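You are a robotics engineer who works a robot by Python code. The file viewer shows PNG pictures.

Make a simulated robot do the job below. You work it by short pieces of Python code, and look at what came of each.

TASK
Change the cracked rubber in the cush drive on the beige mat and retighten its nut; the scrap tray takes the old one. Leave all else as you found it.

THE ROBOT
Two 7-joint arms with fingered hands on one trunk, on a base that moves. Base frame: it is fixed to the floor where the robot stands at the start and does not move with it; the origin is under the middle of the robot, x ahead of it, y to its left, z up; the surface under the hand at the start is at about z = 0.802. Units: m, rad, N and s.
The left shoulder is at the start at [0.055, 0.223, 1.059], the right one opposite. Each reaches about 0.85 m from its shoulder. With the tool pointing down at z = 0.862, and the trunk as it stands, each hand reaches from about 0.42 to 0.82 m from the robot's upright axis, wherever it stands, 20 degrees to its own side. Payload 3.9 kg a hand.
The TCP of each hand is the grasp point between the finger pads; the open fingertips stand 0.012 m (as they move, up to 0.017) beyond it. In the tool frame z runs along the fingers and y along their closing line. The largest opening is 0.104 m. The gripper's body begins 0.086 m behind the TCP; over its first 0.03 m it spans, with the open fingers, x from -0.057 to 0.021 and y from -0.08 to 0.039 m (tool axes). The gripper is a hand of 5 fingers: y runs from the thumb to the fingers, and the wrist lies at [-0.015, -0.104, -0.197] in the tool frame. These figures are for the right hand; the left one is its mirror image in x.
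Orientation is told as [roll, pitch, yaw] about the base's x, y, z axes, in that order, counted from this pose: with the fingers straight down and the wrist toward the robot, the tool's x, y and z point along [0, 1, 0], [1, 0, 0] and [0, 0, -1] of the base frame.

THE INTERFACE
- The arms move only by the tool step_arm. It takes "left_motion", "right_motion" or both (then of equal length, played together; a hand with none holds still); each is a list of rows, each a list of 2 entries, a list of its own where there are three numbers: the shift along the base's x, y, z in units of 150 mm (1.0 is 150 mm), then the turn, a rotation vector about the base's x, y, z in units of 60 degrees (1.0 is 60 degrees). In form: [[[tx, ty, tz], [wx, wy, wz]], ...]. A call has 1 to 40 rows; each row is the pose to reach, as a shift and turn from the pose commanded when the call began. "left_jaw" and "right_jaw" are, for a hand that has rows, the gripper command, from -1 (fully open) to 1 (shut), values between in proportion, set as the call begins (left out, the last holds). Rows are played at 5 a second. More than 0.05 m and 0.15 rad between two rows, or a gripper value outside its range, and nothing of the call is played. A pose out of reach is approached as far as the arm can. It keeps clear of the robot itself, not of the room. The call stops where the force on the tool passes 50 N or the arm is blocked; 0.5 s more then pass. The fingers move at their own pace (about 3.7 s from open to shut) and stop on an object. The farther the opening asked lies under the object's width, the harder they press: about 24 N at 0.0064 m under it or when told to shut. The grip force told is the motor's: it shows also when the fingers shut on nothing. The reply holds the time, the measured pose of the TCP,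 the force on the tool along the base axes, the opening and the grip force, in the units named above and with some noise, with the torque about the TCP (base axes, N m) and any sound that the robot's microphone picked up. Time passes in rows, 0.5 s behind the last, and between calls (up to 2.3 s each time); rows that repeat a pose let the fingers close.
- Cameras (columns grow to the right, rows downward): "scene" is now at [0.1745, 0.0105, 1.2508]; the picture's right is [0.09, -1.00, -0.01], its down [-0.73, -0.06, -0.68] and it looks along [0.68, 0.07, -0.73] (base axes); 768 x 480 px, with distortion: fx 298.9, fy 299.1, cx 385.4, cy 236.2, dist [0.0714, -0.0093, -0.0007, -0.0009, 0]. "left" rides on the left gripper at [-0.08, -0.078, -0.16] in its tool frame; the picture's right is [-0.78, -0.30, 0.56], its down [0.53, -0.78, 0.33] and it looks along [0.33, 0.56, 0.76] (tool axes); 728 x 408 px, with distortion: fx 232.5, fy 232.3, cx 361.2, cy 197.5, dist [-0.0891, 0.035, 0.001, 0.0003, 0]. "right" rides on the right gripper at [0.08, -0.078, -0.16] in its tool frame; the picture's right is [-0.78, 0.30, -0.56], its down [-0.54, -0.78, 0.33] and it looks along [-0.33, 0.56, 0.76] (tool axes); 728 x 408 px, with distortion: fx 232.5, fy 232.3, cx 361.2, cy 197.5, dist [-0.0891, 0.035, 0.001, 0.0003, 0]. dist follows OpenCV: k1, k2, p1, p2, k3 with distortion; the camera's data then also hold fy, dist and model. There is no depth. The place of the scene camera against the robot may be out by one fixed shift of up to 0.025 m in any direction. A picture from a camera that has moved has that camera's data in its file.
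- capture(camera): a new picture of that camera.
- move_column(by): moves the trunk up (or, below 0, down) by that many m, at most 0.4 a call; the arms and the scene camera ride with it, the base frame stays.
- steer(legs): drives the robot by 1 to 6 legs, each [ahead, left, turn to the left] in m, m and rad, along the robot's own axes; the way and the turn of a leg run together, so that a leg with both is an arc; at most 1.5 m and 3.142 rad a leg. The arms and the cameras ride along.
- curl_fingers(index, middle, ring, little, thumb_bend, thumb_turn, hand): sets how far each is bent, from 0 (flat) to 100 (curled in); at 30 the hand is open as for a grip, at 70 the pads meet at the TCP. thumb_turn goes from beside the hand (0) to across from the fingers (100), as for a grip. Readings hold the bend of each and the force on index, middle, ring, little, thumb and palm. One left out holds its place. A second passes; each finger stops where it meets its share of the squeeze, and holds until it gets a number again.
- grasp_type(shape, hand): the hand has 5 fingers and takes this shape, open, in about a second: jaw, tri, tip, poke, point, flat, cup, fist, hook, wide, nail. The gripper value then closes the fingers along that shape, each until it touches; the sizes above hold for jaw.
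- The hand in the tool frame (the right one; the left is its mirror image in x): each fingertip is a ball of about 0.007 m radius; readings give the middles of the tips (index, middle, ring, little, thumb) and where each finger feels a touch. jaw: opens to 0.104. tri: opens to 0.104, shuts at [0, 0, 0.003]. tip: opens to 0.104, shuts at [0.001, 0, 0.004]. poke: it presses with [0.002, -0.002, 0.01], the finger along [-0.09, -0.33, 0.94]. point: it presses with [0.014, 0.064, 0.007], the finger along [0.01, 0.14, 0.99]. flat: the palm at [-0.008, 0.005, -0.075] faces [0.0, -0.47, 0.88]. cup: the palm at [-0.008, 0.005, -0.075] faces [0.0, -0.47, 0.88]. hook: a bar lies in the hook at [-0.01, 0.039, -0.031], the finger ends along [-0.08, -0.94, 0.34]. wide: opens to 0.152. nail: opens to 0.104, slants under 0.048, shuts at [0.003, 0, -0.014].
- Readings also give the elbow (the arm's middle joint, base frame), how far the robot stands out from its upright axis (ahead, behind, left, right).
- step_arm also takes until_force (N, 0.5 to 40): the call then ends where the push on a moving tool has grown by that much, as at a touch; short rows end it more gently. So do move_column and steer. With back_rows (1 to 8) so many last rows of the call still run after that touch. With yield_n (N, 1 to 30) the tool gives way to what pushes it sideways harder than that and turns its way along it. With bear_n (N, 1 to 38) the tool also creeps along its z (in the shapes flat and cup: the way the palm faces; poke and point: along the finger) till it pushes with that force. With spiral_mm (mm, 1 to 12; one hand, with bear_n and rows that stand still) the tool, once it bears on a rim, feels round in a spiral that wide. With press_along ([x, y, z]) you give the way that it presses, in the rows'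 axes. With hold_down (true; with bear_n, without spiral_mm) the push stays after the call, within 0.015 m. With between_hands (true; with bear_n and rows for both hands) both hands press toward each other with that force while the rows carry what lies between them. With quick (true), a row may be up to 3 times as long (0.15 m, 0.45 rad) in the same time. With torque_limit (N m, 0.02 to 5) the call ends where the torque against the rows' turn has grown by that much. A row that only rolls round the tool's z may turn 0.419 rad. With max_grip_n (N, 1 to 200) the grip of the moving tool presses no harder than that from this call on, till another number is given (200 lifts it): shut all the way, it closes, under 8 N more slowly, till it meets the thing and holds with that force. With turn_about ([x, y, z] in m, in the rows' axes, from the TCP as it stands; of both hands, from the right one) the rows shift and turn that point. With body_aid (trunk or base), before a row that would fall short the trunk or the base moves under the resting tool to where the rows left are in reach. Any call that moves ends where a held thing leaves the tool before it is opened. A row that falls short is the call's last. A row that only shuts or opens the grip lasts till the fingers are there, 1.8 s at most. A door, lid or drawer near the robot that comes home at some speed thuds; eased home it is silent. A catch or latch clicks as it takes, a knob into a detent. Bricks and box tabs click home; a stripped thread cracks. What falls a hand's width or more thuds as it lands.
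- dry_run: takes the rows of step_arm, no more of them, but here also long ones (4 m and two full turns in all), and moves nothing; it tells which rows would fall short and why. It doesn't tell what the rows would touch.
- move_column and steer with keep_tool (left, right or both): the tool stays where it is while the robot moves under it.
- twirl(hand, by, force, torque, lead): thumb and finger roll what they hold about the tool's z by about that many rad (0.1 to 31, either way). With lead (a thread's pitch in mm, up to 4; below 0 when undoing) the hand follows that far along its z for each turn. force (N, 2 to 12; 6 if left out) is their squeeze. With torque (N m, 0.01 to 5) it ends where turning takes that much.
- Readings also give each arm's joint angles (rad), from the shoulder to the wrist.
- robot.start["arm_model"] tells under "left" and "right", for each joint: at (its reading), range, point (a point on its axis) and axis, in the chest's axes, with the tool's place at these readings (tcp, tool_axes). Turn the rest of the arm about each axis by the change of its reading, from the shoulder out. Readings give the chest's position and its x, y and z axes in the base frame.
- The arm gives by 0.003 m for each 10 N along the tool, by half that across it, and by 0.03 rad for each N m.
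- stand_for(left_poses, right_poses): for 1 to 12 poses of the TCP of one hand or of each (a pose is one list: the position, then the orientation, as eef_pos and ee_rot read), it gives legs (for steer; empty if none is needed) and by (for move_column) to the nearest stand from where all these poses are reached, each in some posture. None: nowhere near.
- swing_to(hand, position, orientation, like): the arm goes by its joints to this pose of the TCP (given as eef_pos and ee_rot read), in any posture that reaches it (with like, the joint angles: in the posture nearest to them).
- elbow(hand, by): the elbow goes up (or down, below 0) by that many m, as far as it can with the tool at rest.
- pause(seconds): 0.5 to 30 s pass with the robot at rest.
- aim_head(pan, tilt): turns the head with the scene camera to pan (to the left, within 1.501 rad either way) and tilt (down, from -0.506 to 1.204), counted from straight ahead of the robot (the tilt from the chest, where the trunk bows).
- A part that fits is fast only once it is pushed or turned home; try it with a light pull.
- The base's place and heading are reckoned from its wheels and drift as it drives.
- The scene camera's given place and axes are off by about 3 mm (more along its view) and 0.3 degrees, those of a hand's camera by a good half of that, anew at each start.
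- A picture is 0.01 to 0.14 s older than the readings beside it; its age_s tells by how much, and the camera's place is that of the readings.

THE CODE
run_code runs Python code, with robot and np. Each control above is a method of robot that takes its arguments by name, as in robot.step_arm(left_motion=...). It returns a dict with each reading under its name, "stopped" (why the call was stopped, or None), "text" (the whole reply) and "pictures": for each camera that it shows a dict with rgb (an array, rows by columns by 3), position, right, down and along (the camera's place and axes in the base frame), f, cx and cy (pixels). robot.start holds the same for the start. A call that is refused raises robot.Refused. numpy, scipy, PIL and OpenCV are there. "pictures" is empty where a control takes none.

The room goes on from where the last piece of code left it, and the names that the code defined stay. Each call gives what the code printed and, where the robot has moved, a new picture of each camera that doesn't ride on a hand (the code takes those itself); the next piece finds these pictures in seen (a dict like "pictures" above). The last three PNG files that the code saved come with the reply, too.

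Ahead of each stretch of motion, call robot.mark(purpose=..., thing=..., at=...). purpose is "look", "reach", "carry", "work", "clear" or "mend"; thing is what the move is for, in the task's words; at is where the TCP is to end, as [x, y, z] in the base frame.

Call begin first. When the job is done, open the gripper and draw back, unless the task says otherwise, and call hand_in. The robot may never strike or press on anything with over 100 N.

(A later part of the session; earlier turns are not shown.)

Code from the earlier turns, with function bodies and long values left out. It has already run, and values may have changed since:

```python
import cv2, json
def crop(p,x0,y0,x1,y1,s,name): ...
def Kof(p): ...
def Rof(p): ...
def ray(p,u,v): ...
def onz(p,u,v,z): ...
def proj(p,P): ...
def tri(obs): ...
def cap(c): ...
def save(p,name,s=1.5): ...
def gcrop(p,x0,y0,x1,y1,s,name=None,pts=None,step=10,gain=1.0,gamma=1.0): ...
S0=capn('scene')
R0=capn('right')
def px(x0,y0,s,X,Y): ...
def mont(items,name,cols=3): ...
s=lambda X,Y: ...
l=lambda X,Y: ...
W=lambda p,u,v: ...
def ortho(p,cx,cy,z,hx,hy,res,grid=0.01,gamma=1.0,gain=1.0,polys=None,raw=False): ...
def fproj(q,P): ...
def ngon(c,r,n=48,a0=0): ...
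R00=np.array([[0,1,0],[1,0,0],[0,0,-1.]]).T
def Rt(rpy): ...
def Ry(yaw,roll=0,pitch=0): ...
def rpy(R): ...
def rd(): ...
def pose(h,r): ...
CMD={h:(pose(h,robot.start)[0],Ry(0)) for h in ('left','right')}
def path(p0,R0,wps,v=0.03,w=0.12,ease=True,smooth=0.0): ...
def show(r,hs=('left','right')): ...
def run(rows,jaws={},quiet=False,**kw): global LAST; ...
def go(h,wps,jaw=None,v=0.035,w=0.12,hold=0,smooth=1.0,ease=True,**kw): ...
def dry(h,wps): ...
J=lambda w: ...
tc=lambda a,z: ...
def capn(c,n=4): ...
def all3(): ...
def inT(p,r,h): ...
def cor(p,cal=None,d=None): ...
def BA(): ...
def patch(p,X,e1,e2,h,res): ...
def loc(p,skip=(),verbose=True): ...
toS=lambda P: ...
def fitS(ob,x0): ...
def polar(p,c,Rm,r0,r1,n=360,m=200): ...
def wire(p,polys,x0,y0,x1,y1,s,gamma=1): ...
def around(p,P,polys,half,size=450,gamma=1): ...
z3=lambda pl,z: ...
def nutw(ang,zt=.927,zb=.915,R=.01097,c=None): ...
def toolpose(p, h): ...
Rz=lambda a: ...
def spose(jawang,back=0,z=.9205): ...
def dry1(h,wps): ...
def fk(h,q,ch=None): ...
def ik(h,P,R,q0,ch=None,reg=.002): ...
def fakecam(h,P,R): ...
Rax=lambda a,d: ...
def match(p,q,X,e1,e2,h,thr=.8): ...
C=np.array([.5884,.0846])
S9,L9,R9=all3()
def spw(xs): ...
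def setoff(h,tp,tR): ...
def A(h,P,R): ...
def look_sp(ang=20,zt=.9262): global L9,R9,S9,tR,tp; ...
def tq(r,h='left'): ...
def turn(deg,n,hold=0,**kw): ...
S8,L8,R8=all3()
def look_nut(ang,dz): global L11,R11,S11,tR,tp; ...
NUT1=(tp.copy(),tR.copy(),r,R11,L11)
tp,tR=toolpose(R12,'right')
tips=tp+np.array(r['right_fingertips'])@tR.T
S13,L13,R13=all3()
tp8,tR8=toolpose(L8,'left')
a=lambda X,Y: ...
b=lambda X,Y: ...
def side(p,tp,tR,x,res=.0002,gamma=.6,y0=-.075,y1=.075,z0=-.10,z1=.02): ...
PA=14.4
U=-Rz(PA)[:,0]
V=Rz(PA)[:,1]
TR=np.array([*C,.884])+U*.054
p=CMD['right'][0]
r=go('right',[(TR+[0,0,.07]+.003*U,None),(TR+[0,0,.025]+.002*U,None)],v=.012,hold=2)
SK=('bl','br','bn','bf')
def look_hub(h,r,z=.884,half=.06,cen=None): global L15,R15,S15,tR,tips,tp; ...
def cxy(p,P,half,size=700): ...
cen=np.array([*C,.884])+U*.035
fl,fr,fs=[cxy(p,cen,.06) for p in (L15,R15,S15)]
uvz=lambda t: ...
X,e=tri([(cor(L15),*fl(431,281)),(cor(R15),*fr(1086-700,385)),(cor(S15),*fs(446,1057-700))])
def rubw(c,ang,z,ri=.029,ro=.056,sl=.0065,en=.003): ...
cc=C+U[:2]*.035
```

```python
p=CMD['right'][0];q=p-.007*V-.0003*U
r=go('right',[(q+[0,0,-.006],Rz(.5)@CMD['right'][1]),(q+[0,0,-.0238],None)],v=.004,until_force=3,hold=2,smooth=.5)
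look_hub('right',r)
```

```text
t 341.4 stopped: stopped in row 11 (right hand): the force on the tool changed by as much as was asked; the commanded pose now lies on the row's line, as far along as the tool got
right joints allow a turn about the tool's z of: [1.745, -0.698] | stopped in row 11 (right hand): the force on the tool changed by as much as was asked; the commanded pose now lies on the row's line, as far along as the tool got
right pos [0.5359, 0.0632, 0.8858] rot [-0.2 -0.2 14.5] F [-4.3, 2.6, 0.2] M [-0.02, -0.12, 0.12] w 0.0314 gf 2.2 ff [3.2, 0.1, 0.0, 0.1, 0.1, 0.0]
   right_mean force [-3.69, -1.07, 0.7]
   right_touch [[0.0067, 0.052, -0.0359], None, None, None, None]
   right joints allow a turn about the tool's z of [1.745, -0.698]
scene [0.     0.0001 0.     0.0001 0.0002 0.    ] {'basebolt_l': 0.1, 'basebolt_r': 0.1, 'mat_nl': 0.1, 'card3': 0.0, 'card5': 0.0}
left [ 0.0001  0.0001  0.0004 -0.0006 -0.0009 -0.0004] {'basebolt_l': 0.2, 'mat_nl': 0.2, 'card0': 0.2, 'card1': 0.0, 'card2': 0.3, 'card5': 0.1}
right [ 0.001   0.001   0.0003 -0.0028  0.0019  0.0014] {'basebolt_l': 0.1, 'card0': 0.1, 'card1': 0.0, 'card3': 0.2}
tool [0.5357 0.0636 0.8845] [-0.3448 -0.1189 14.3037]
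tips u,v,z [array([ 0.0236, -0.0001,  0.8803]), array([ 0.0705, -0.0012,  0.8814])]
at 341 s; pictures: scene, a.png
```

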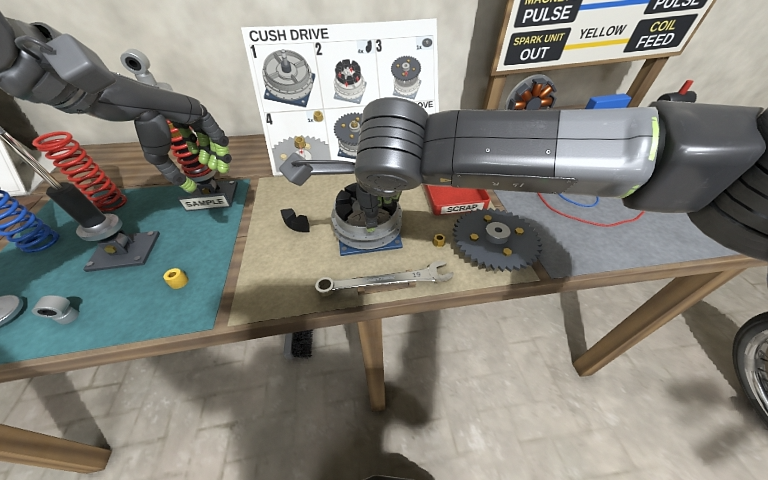

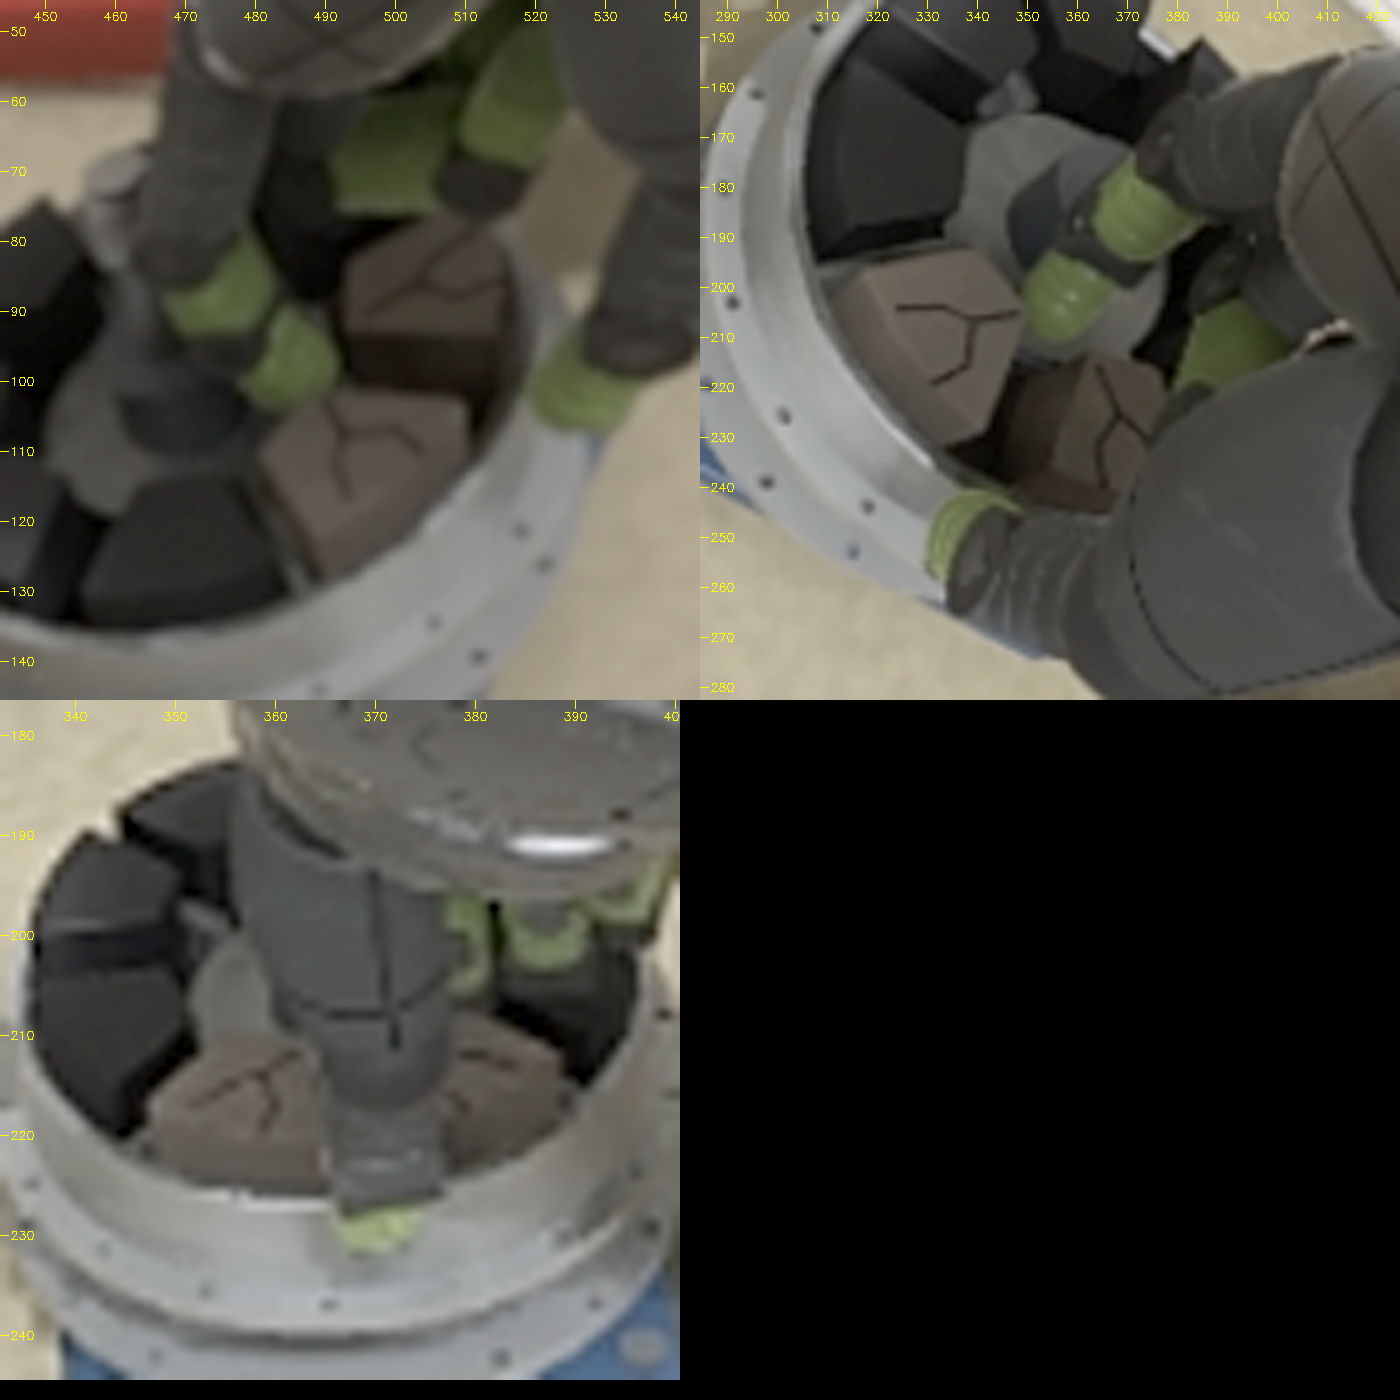

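```python
r=go('right',[(CMD['right'][0]+.0015*U+[0,0,-.0005],None)],max_grip_n=10)
r=robot.curl_fingers(index=57,thumb_bend=78,hand='right');show(r,['right']);print(r['right_fingertips'],r['right_bend'])
look_hub('right',r)
```

```text
t 342.0 stopped: None
right joints allow a turn about the tool's z of: [1.745, -0.698]
right pos [0.5348, 0.0634, 0.8853] rot [-0.2  0.2 14.3] F [0.8, -1.7, 0.6] M [-0.01, 0.0, -0.03] w 0.0303 gf 0.0 ff [0.0, 0.0, 0.0, 0.1, 0.0, 0.0]
   right joints allow a turn about the tool's z of [1.745, -0.698]
t 343.3 stopped: None
right pos [0.5346, 0.0637, 0.8853] rot [-0.2  0.2 14.3] F [-0.1, -0.6, 0.6] M [0.0, 0.0, 0.01] w 0.0003 gf 0.3 ff [0.7, 0.0, 0.0, 0.0, 0.1, 0.0]
   right_mean force [-0.76, -0.15, 0.16]
   right_touch [[0.0035, 0.0246, 0.003], None, None, None, None]
[[0.0061, 0.0242, 0.004], [-0.0088, -0.0032, -0.0469], [-0.0246, -0.0074, -0.0549], [-0.0371, -0.0089, -0.0619], [0.0077, 0.0139, -0.0055]] [57.0, 93.0, 95.0, 96.0, 82.0, 100.0]
scene [-0.0001  0.      0.0003 -0.     -0.     -0.0001] {'basebolt_l': 0.1, 'basebolt_r': 0.1, 'mat_nl': 0.1, 'card3': 0.0, 'card5': 0.0}
left [-0.0001  0.0003  0.0008 -0.0012 -0.001  -0.0005] {'basebolt_l': 0.1, 'mat_nl': 0.2, 'card0': 0.2, 'card1': 0.0, 'card2': 0.3, 'card5': 0.1}
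right [ 0.0006  0.0004 -0.0002 -0.0005  0.0026  0.0007] {'basebolt_l': 0.1, 'card0': 0.1, 'card1': 0.0, 'card3': 0.2}
tool [0.5362 0.0633 0.8853] [-0.2234  0.1107 14.2138]
tips u,v,z [array([ 0.0316, -0.0016,  0.8812]), array([0.0419, 0.    , 0.8908])]
at 343 s; pictures: scene, a.png
```

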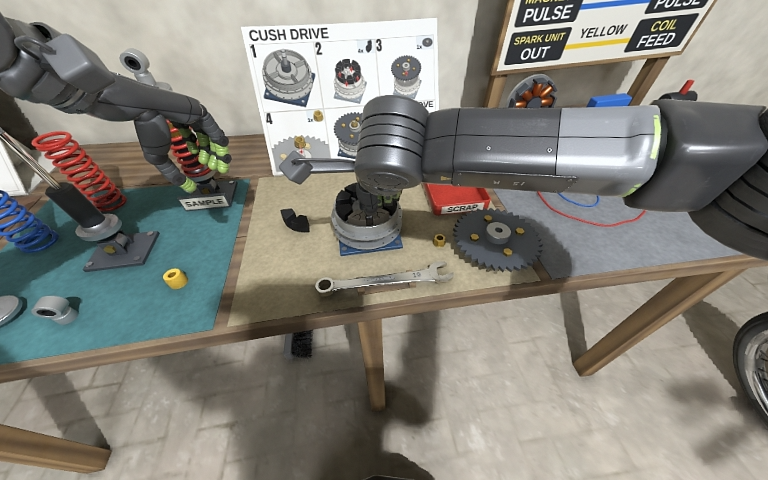

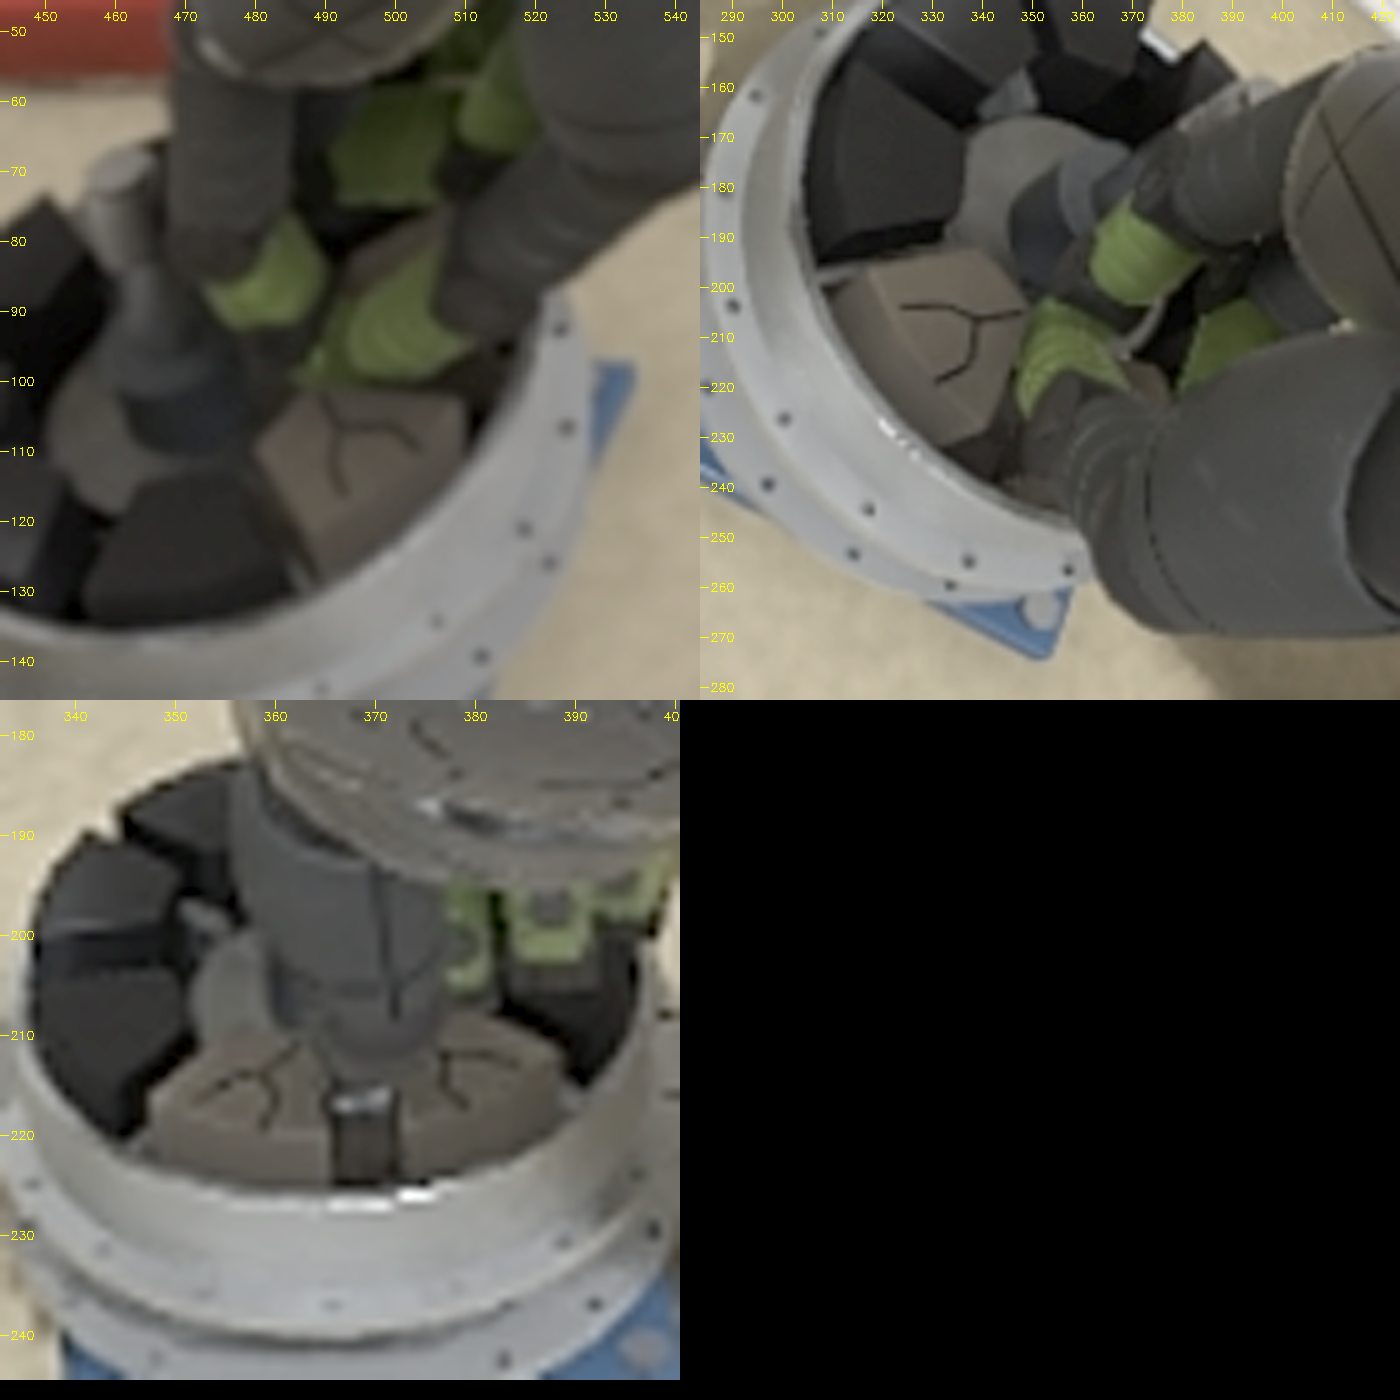

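```python
setoff('right',tp,tR)
RG=Rz(-1)@Rax('x',-12)@R00
def uvP(u,v,z): return np.array([*C,z])+u*U+v*V
it=np.array([.0066,.0345,.004])
PG=uvP(.0196,.0096,.880)-RG@it;print(PG,uvz(PG+RG@[.006,-.0075,.003]))
robot.mark(purpose='mend',thing='cracked rubber',at=list(map(float,PG)))
p=CMD['right'][0]
r=go('right',[(p+[0,0,.012],None),A('right',PG+[0,0,.014],RG)],v=.005,w=.08,smooth=.5)
r=robot.curl_fingers(index=49,thumb_bend=66,hand='right');show(r,['right']);print(r['right_fingertips'],r['right_bend'])
look_hub('right',r)
```

```text
[0.5324 0.084  0.8853] [0.0602 0.0204 0.8811]
t 345.5 stopped: None
right joints allow a turn about the tool's z of: [0.873, -1.047]
right pos [0.5333, 0.0845, 0.8989] rot [-11.8  -0.1  -0.9] F [0.4, -1.0, 0.8] M [-0.03, 0.01, 0.02] w 0.0057 gf 0.0 ff [0.0, 0.1, 0.1, 0.0, 0.0, 0.0]
   right joints allow a turn about the tool's z of [0.873, -1.047]
t 346.6 stopped: None
right pos [0.5334, 0.0843, 0.899] rot [-11.8  -0.2  -0.9] F [0.1, 0.3, -0.4] M [0.0, -0.01, 0.0] w 0.0333 gf 0.0 ff [0.0, 0.0, 0.1, 0.1, 0.0, 0.0]
   right_mean force [-0.02, 0.15, -0.02]
[[0.0054, 0.0339, 0.0036], [-0.0088, -0.0032, -0.0469], [-0.0246, -0.0074, -0.0549], [-0.0371, -0.0089, -0.0619], [0.0062, -0.0133, 0.0026]] [49.0, 93.0, 95.0, 96.0, 66.0, 98.0]
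scene [-0.0001 -0.0002  0.0004 -0.0006 -0.0001 -0.0004] {'basebolt_l': 0.2, 'basebolt_r': 0.2, 'mat_nl': 0.1, 'mat_nr': 0.1, 'card3': 0.2}
left [-0.0001  0.0001  0.0007 -0.0012 -0.0008 -0.0007] {'mat_nl': 0.2, 'card0': 0.2, 'card1': 0.0, 'card2': 0.3, 'card5': 0.1}
right [ 0.     -0.      0.     -0.0009  0.0005  0.0016] {'basebolt_l': 0.1, 'card0': 0.2}
tool [0.5321 0.0832 0.8991] [-11.7646  -0.1931  -1.0399]
tips u,v,z [array([0.021 , 0.0081, 0.8946]), array([0.0662, 0.0216, 0.8953])]
at 347 s; pictures: scene, a.png
```

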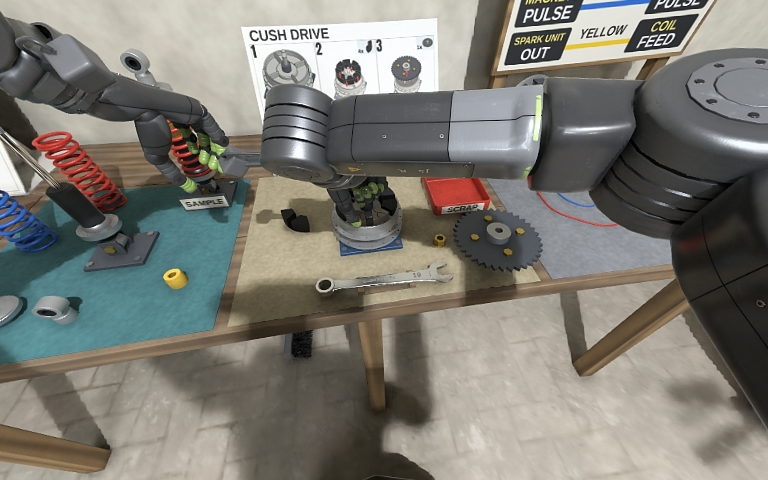

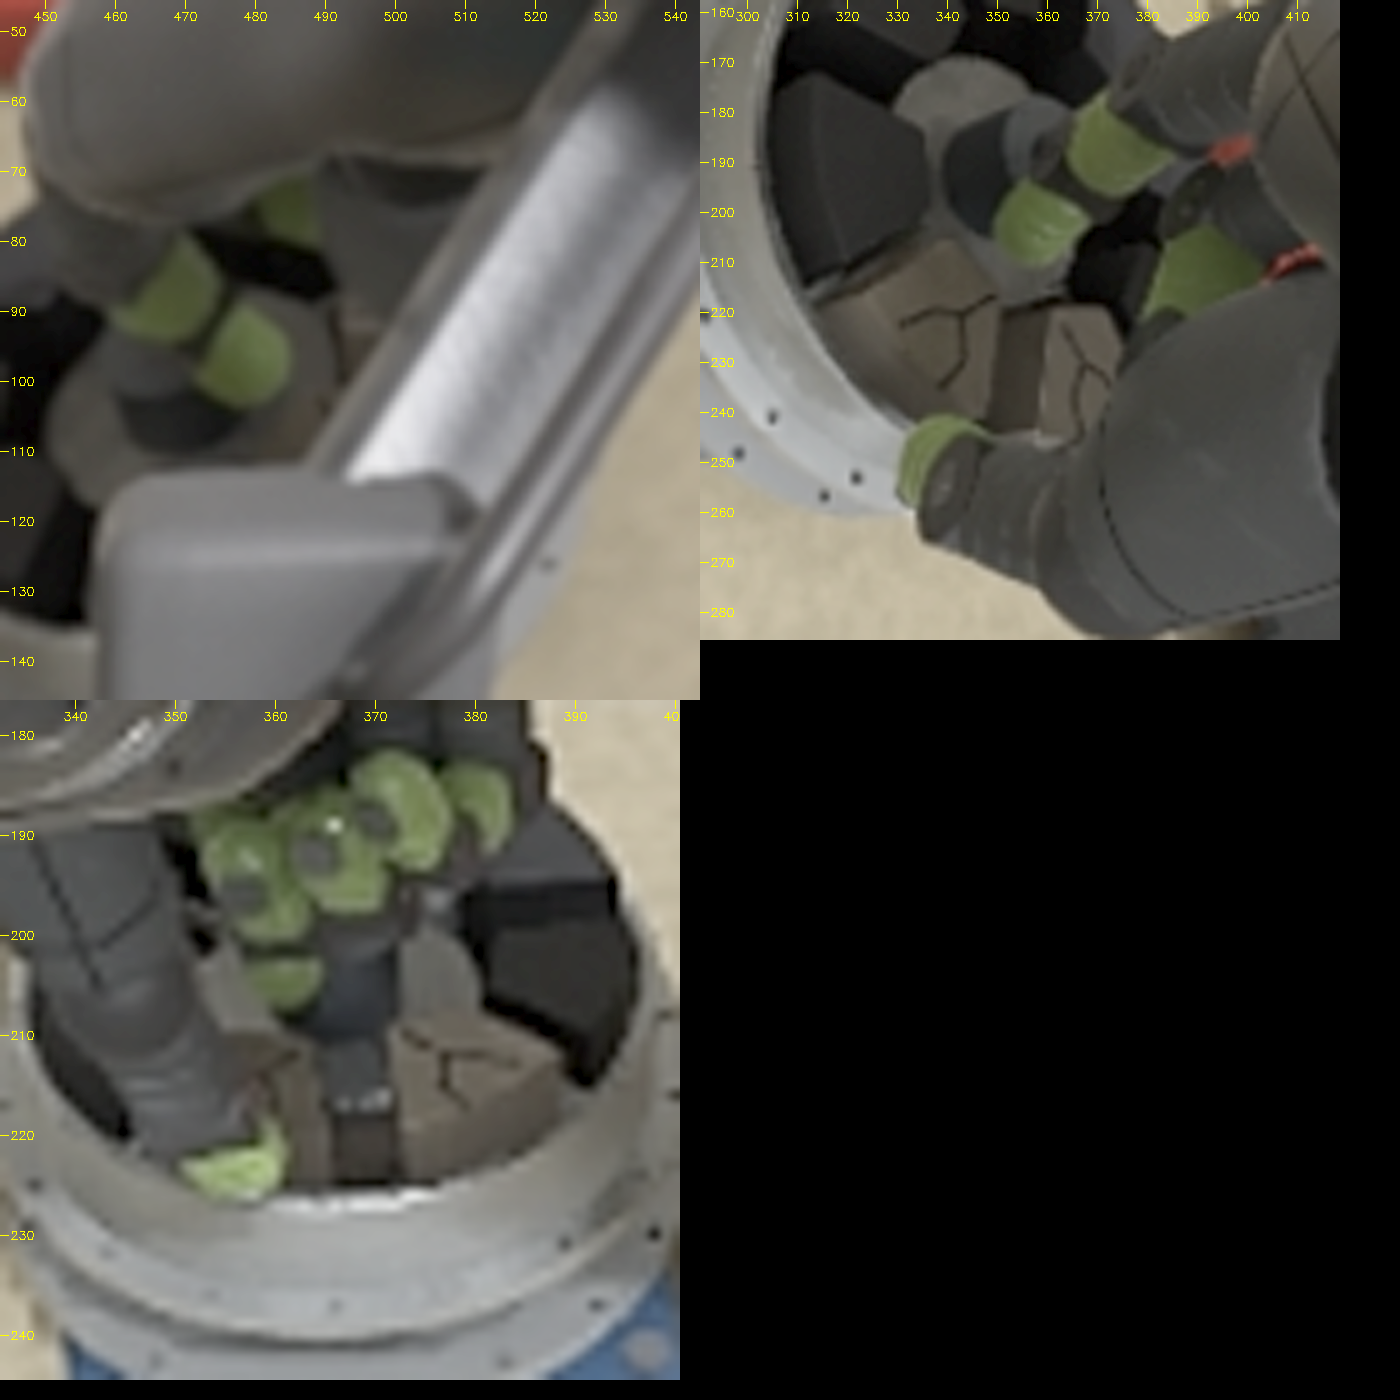

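```python
p=CMD['right'][0];q=p+.0006*V-.0007*U
r=go('right',[(q+[0,0,-.003],None),(q+[0,0,-.0148],None)],v=.003,until_force=3.5,hold=2,smooth=.5,max_grip_n=14)
look_hub('right',r)
```

```text
t 348.6 stopped: None
right joints allow a turn about the tool's z of: [0.873, -1.047]
right pos [0.5304, 0.0845, 0.8833] rot [-11.8  -0.2  -0.9] F [-0.3, 0.6, -0.3] M [0.02, -0.01, -0.02] w 0.0337 gf 0.0 ff [0.0, 0.0, 0.0, 0.1, 0.1, 0.0]
   right_mean force [-0.02, -0.14, 0.29]
   right joints allow a turn about the tool's z of [0.873, -1.047]
scene [-0.     -0.      0.0002  0.0001 -0.     -0.0004] {'basebolt_l': 0.2, 'mat_nl': 0.1, 'mat_nr': 0.0, 'card3': 0.0, 'card5': 0.0}
left [-0.      0.0001  0.0007 -0.0012 -0.0008 -0.0008] {'mat_nl': 0.2, 'card0': 0.2, 'card1': 0.0, 'card2': 0.3, 'card5': 0.1}
right [ 0.0001  0.0004 -0.0002 -0.0013  0.001   0.0011] {'basebolt_l': 0.1, 'card0': 0.2}
tool [0.5316 0.085  0.8847] [-11.7972  -0.1978  -1.1087]
tips u,v,z [array([0.0198, 0.0097, 0.8791]), array([0.0663, 0.0234, 0.8809])]
at 349 s; pictures: scene, a.png
```

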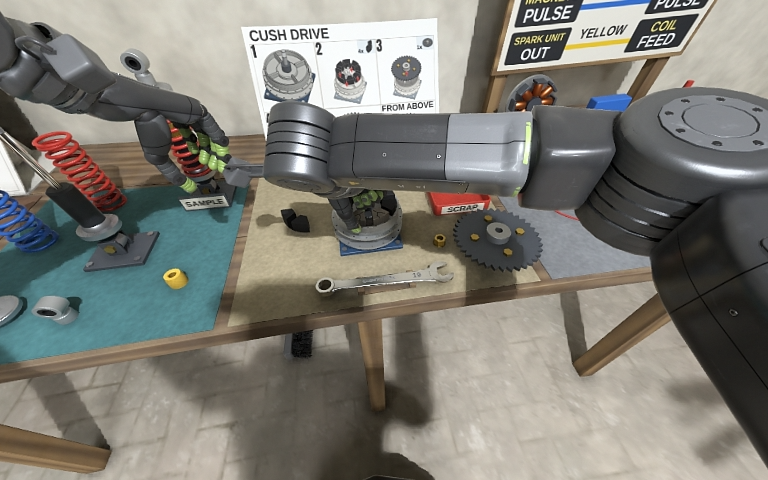

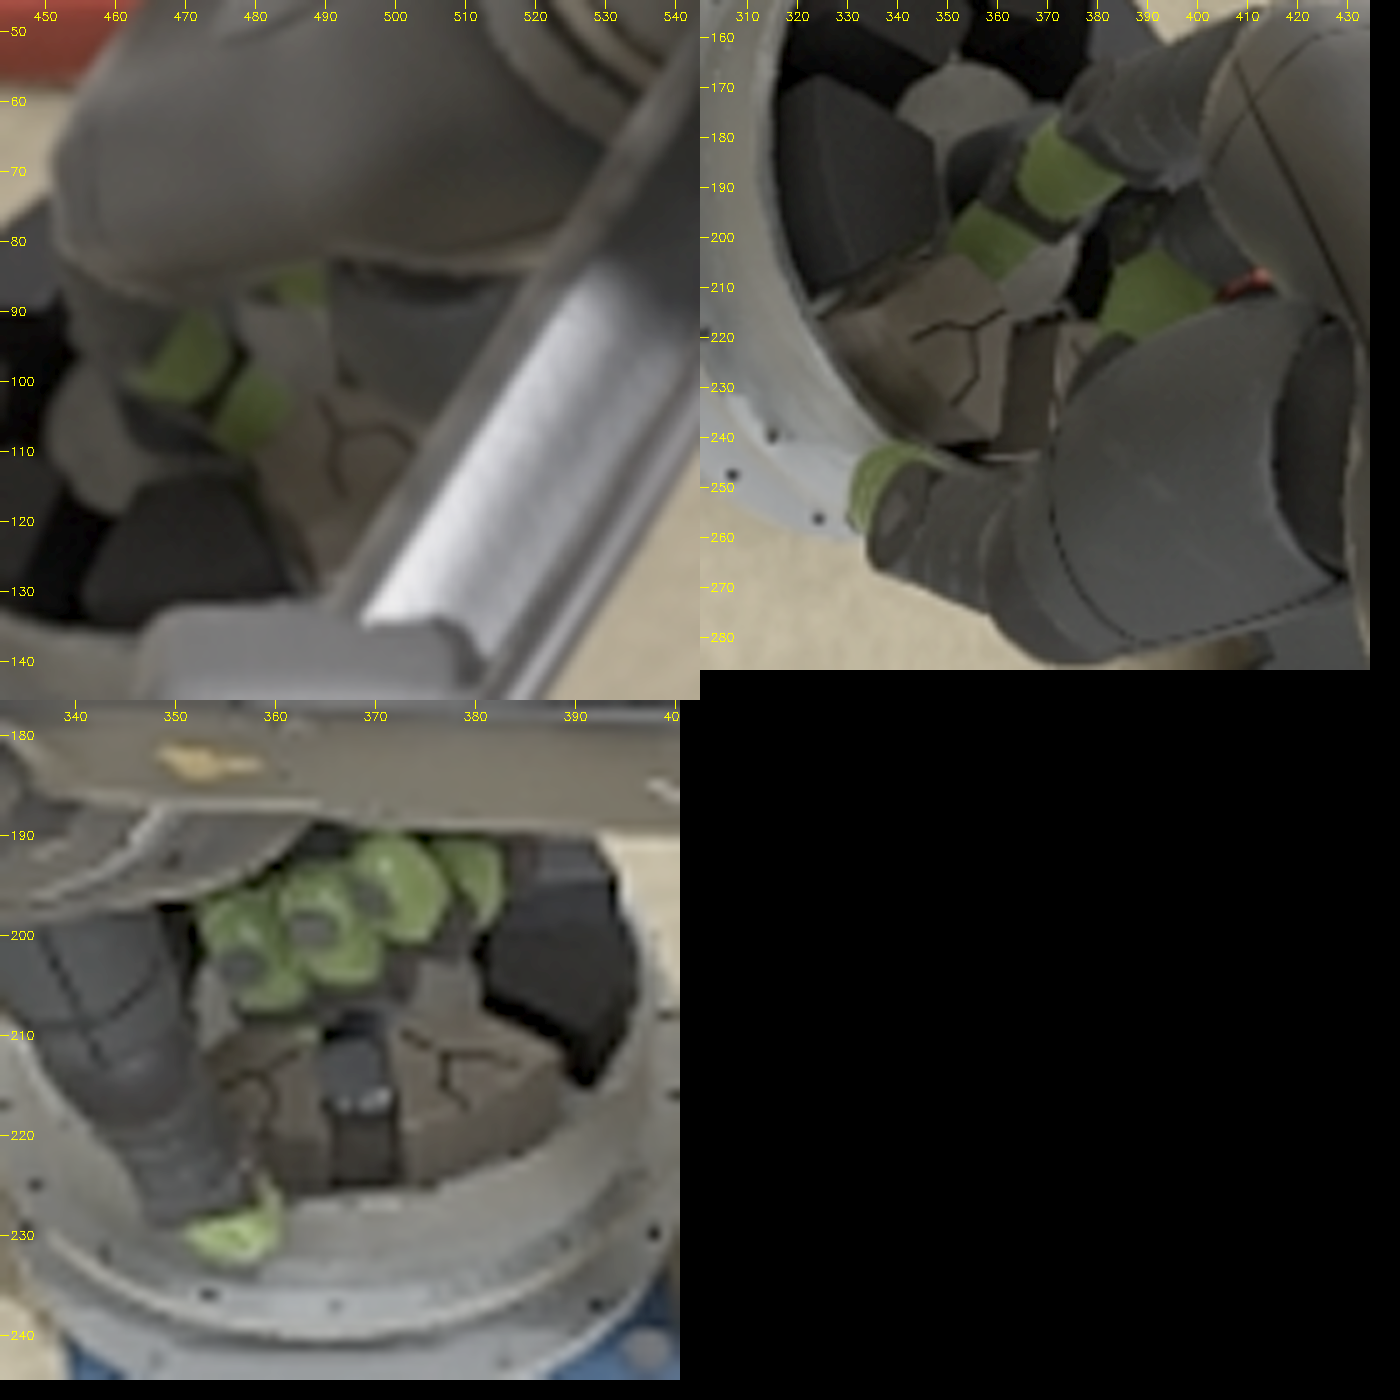

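```python
r=robot.curl_fingers(index=55,thumb_bend=73,hand='right');show(r,['right']);print(r['right_fingertips'],r['right_bend'])
look_hub('right',r)
```

```text
t 349.8 stopped: None
right pos [0.53, 0.0849, 0.8833] rot [-11.8  -0.2  -0.9] F [-0.7, -0.1, 0.9] M [0.0, -0.02, -0.05] w 0.02 gf 7.2 ff [6.6, 0.0, 0.0, 0.1, 8.1, 0.0]
   right_mean force [0.02, 0.16, 0.16]
   right_touch [[0.0061, 0.0264, 0.0054], None, None, None, [0.0038, 0.0022, 0.0017]]
[[0.0055, 0.0313, 0.0045], [-0.0088, -0.0032, -0.0469], [-0.0246, -0.0074, -0.0549], [-0.0371, -0.0089, -0.0619], [0.0049, -0.0047, 0.0027]] [51.0, 93.0, 95.0, 96.0, 74.0, 100.0]
scene [-0.      0.      0.0002 -0.     -0.0001 -0.0004] {'basebolt_l': 0.1, 'mat_nl': 0.1, 'mat_nr': 0.0, 'card3': 0.0, 'card5': 0.0}
left [-0.0001  0.0001  0.0008 -0.0013 -0.0008 -0.0008] {'mat_nl': 0.2, 'card0': 0.2, 'card1': 0.0, 'card2': 0.3, 'card5': 0.1}
right [-0.      0.0004 -0.0003 -0.0011  0.0007  0.001 ] {'basebolt_l': 0.1, 'card0': 0.2}
tool [0.5312 0.0855 0.8846] [-11.7825  -0.1926  -1.115 ]
tips u,v,z [array([0.0238, 0.011 , 0.8792]), array([0.0585, 0.0205, 0.881 ])]
at 350 s; pictures: scene, a.png
```

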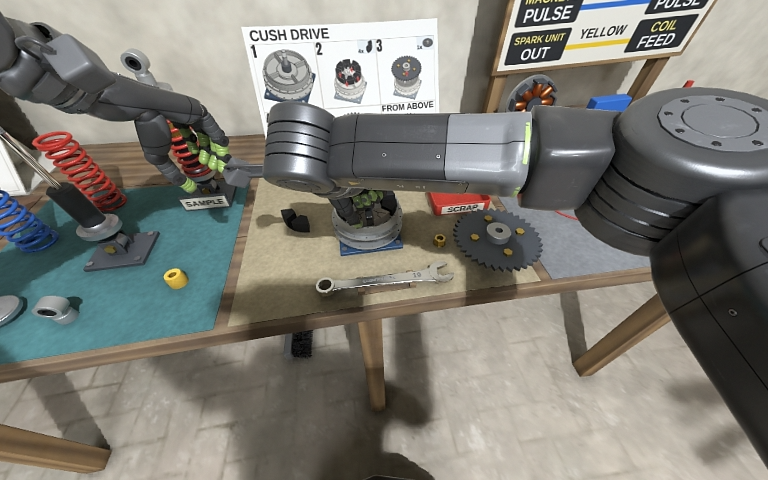

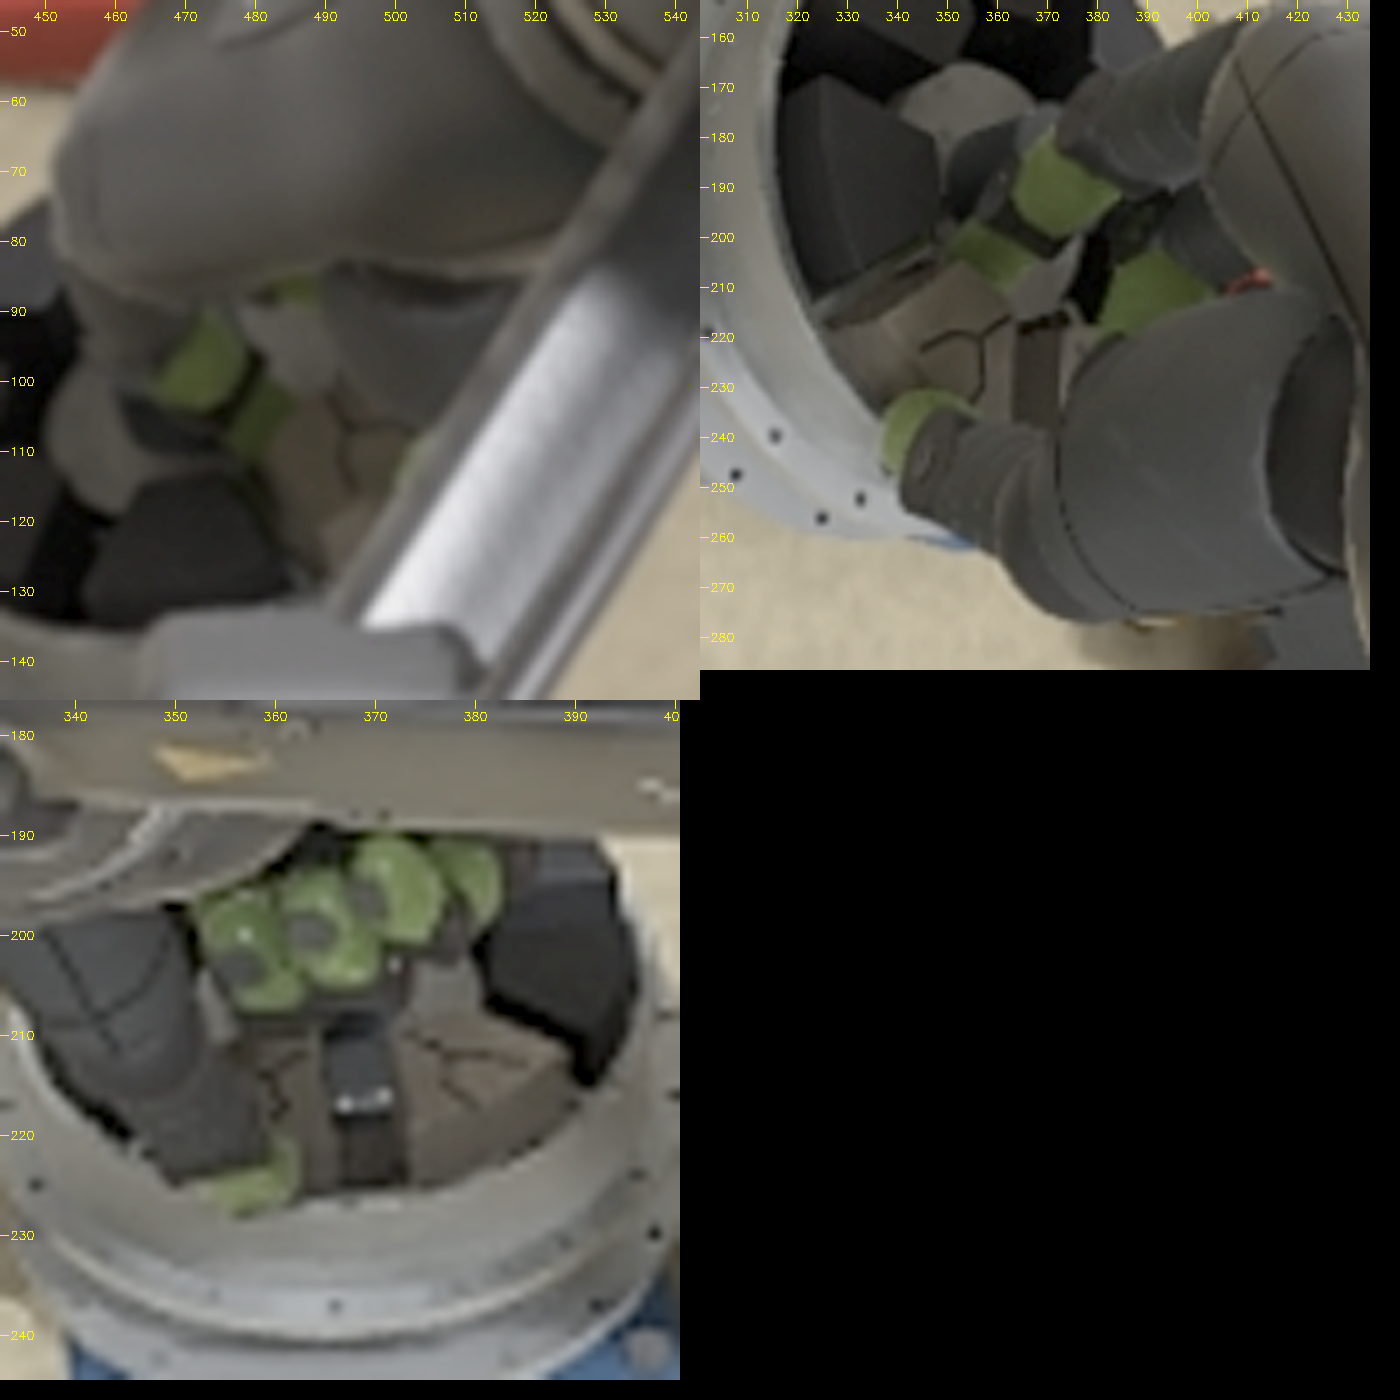

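```python
tr=[onz(cor(S0),*px(370,95,8,X,Y),.8305) for X,Y in ((420,625),(815,580),(965,838),(515,890))];print(np.array(tr));TRAY=np.mean(tr,0);print(TRAY)
robot.mark(purpose='carry',thing='cracked rubber',at=[float(TRAY[0]-.015),float(TRAY[1]),.83])
p=CMD['right'][0]
r=go('right',[(p+[0,0,.015],None),(p+[0,0,.035],None)],v=[.003,.006],ease=False,until_force=6)
look_hub('right',r,z=.905)
```

```text
[[ 0.7557 -0.0224  0.8305]
 [ 0.7855 -0.1371  0.8305]
 [ 0.6708 -0.1643  0.8305]
 [ 0.6418 -0.0481  0.8305]]
[ 0.7135 -0.093   0.8305]
t 352.2 stopped: None
right joints allow a turn about the tool's z of: [0.873, -1.047]
right pos [0.5299, 0.0862, 0.9192] rot [-11.8  -0.1  -0.9] F [1.0, -0.4, -0.7] M [0.02, 0.01, 0.0] w 0.0198 gf 6.8 ff [7.0, 0.1, 0.0, 0.0, 6.9, 0.1]
   right_touch [[0.0063, 0.0279, 0.005], None, None, None, [0.0031, 0.003, 0.0022]]
   right joints allow a turn about the tool's z of [0.873, -1.047]
scene [-0.0001  0.      0.0001  0.0001  0.     -0.0003] {'basebolt_l': 0.1, 'basebolt_r': 0.1, 'mat_nl': 0.1, 'mat_nr': 0.1}
left [-0.0001  0.0001  0.0007 -0.0012 -0.0009 -0.0008] {'mat_nl': 0.2, 'card0': 0.2, 'card1': 0.0, 'card2': 0.3, 'card5': 0.1}
right [ 0.0005  0.0003 -0.0001 -0.0024  0.001   0.0007] {'basebolt_l': 0.5, 'basebolt_r': 3.3, 'card0': 0.1, 'card1': 0.1, 'card3': 0.1}
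tool [0.5306 0.0855 0.92  ] [-11.8735  -0.1697  -1.0943]
tips u,v,z [array([0.0237, 0.0126, 0.9143]), array([0.0578, 0.0171, 0.9186])]
at 352 s; pictures: scene, a.png
```

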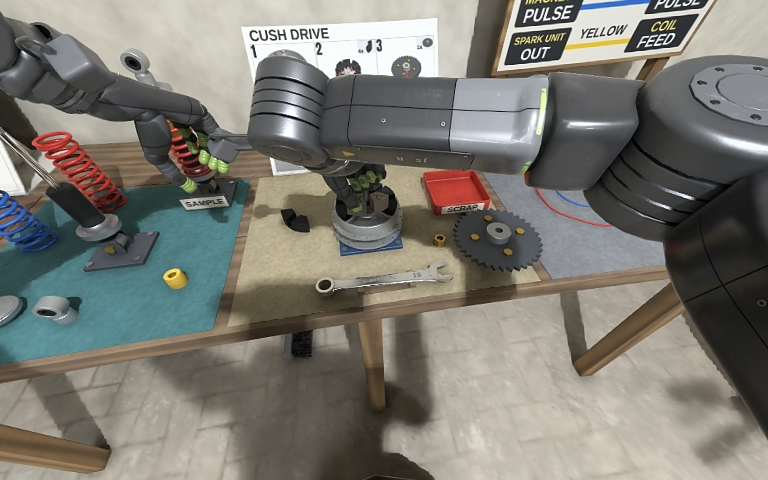

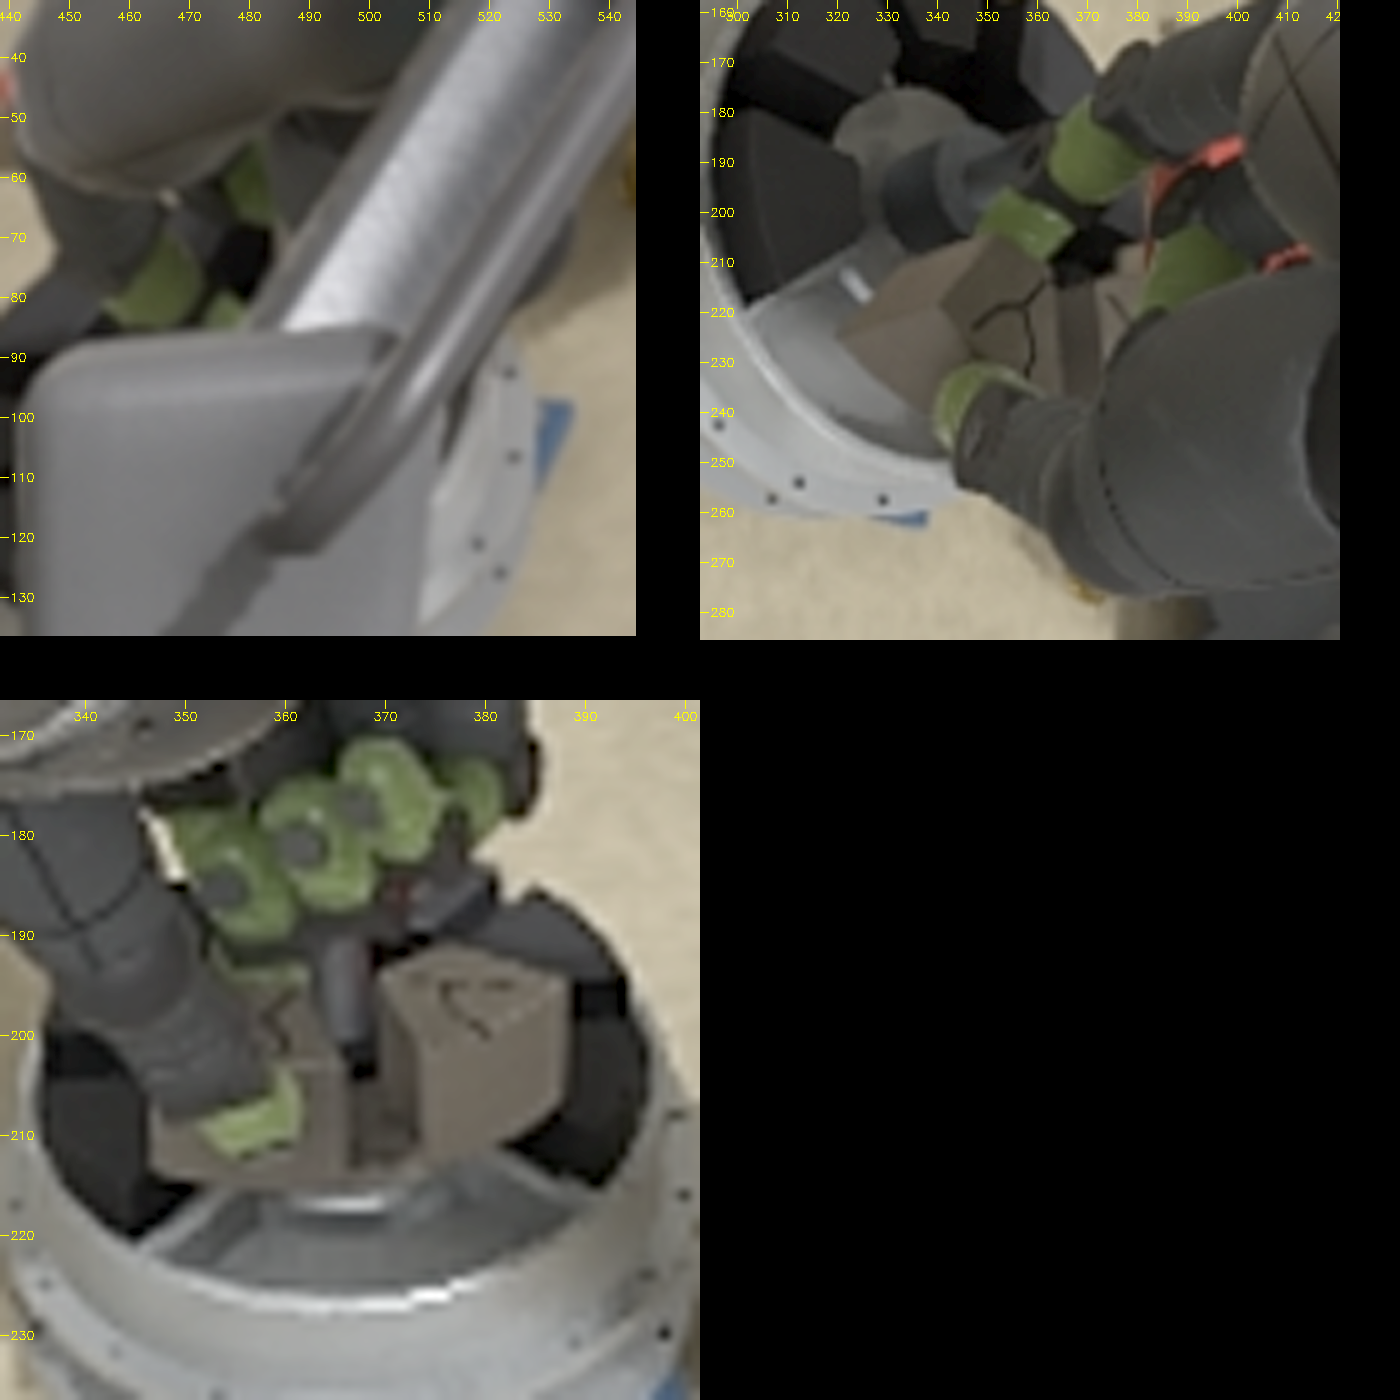

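```python
TP=np.array([.700,-.086,.83]);R2_=Rz(8)@Rax('x',-14)@R00
r=go('right',[([.525,.07,.945],None),([.55,-.02,.95],None),(TP+[-.02,.005,.085],R2_),(TP+[0,0,.045],None),(TP+[0,0,.012],None)],v=[.012,.025,.03,.02,.012])
r=go('right',[(TP+[0,0,-.008],None)],v=.003,until_force=2.5,ease=False)
S16,L16,R16=all3();gcrop(R16,220,90,480,340,4,'a.png',gamma=.7);gcrop(S16,310,140,520,270,6,'b.png');gcrop(L16,400,0,580,180,5,'c.png',gamma=.7)
```

```text
t 357.0 stopped: None
right joints allow a turn about the tool's z of: [1.047, -0.349]
right pos [0.7016, -0.0844, 0.842] rot [-14.    0.5   7.6] F [0.2, -0.9, -0.5] M [0.03, -0.01, 0.03] w 0.0198 gf 7.1 ff [6.8, 0.0, 0.0, 0.0, 6.7, 0.1]
   right_touch [[0.0063, 0.0271, 0.0055], None, None, None, [0.0031, 0.0031, 0.0016]]
   right joints allow a turn about the tool's z of [1.047, -0.349]
t 358.6 stopped: stopped in row 6 (right hand): the force on the tool changed by as much as was asked; the commanded pose now lies on the row's line, as far along as the tool got
right joints allow a turn about the tool's z of: [1.047, -0.349] | stopped in row 6 (right hand): the force on the tool changed by as much as was asked; the commanded pose now lies on the row's line, as far along as the tool got
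right pos [0.7001, -0.085, 0.833] rot [-13.9   0.2   7.5] F [-0.2, -0.1, 0.1] M [0.03, -0.04, -0.03] w 0.0198 gf 6.9 ff [6.7, 0.0, 0.1, 0.1, 7.2, 0.0]
   right_touch [[0.0058, 0.0278, 0.0059], None, None, None, [0.0018, 0.0024, 0.0016]]
   right joints allow a turn about the tool's z of [1.047, -0.349]
at 359 s; pictures: scene, a.png, b.png, c.png
```

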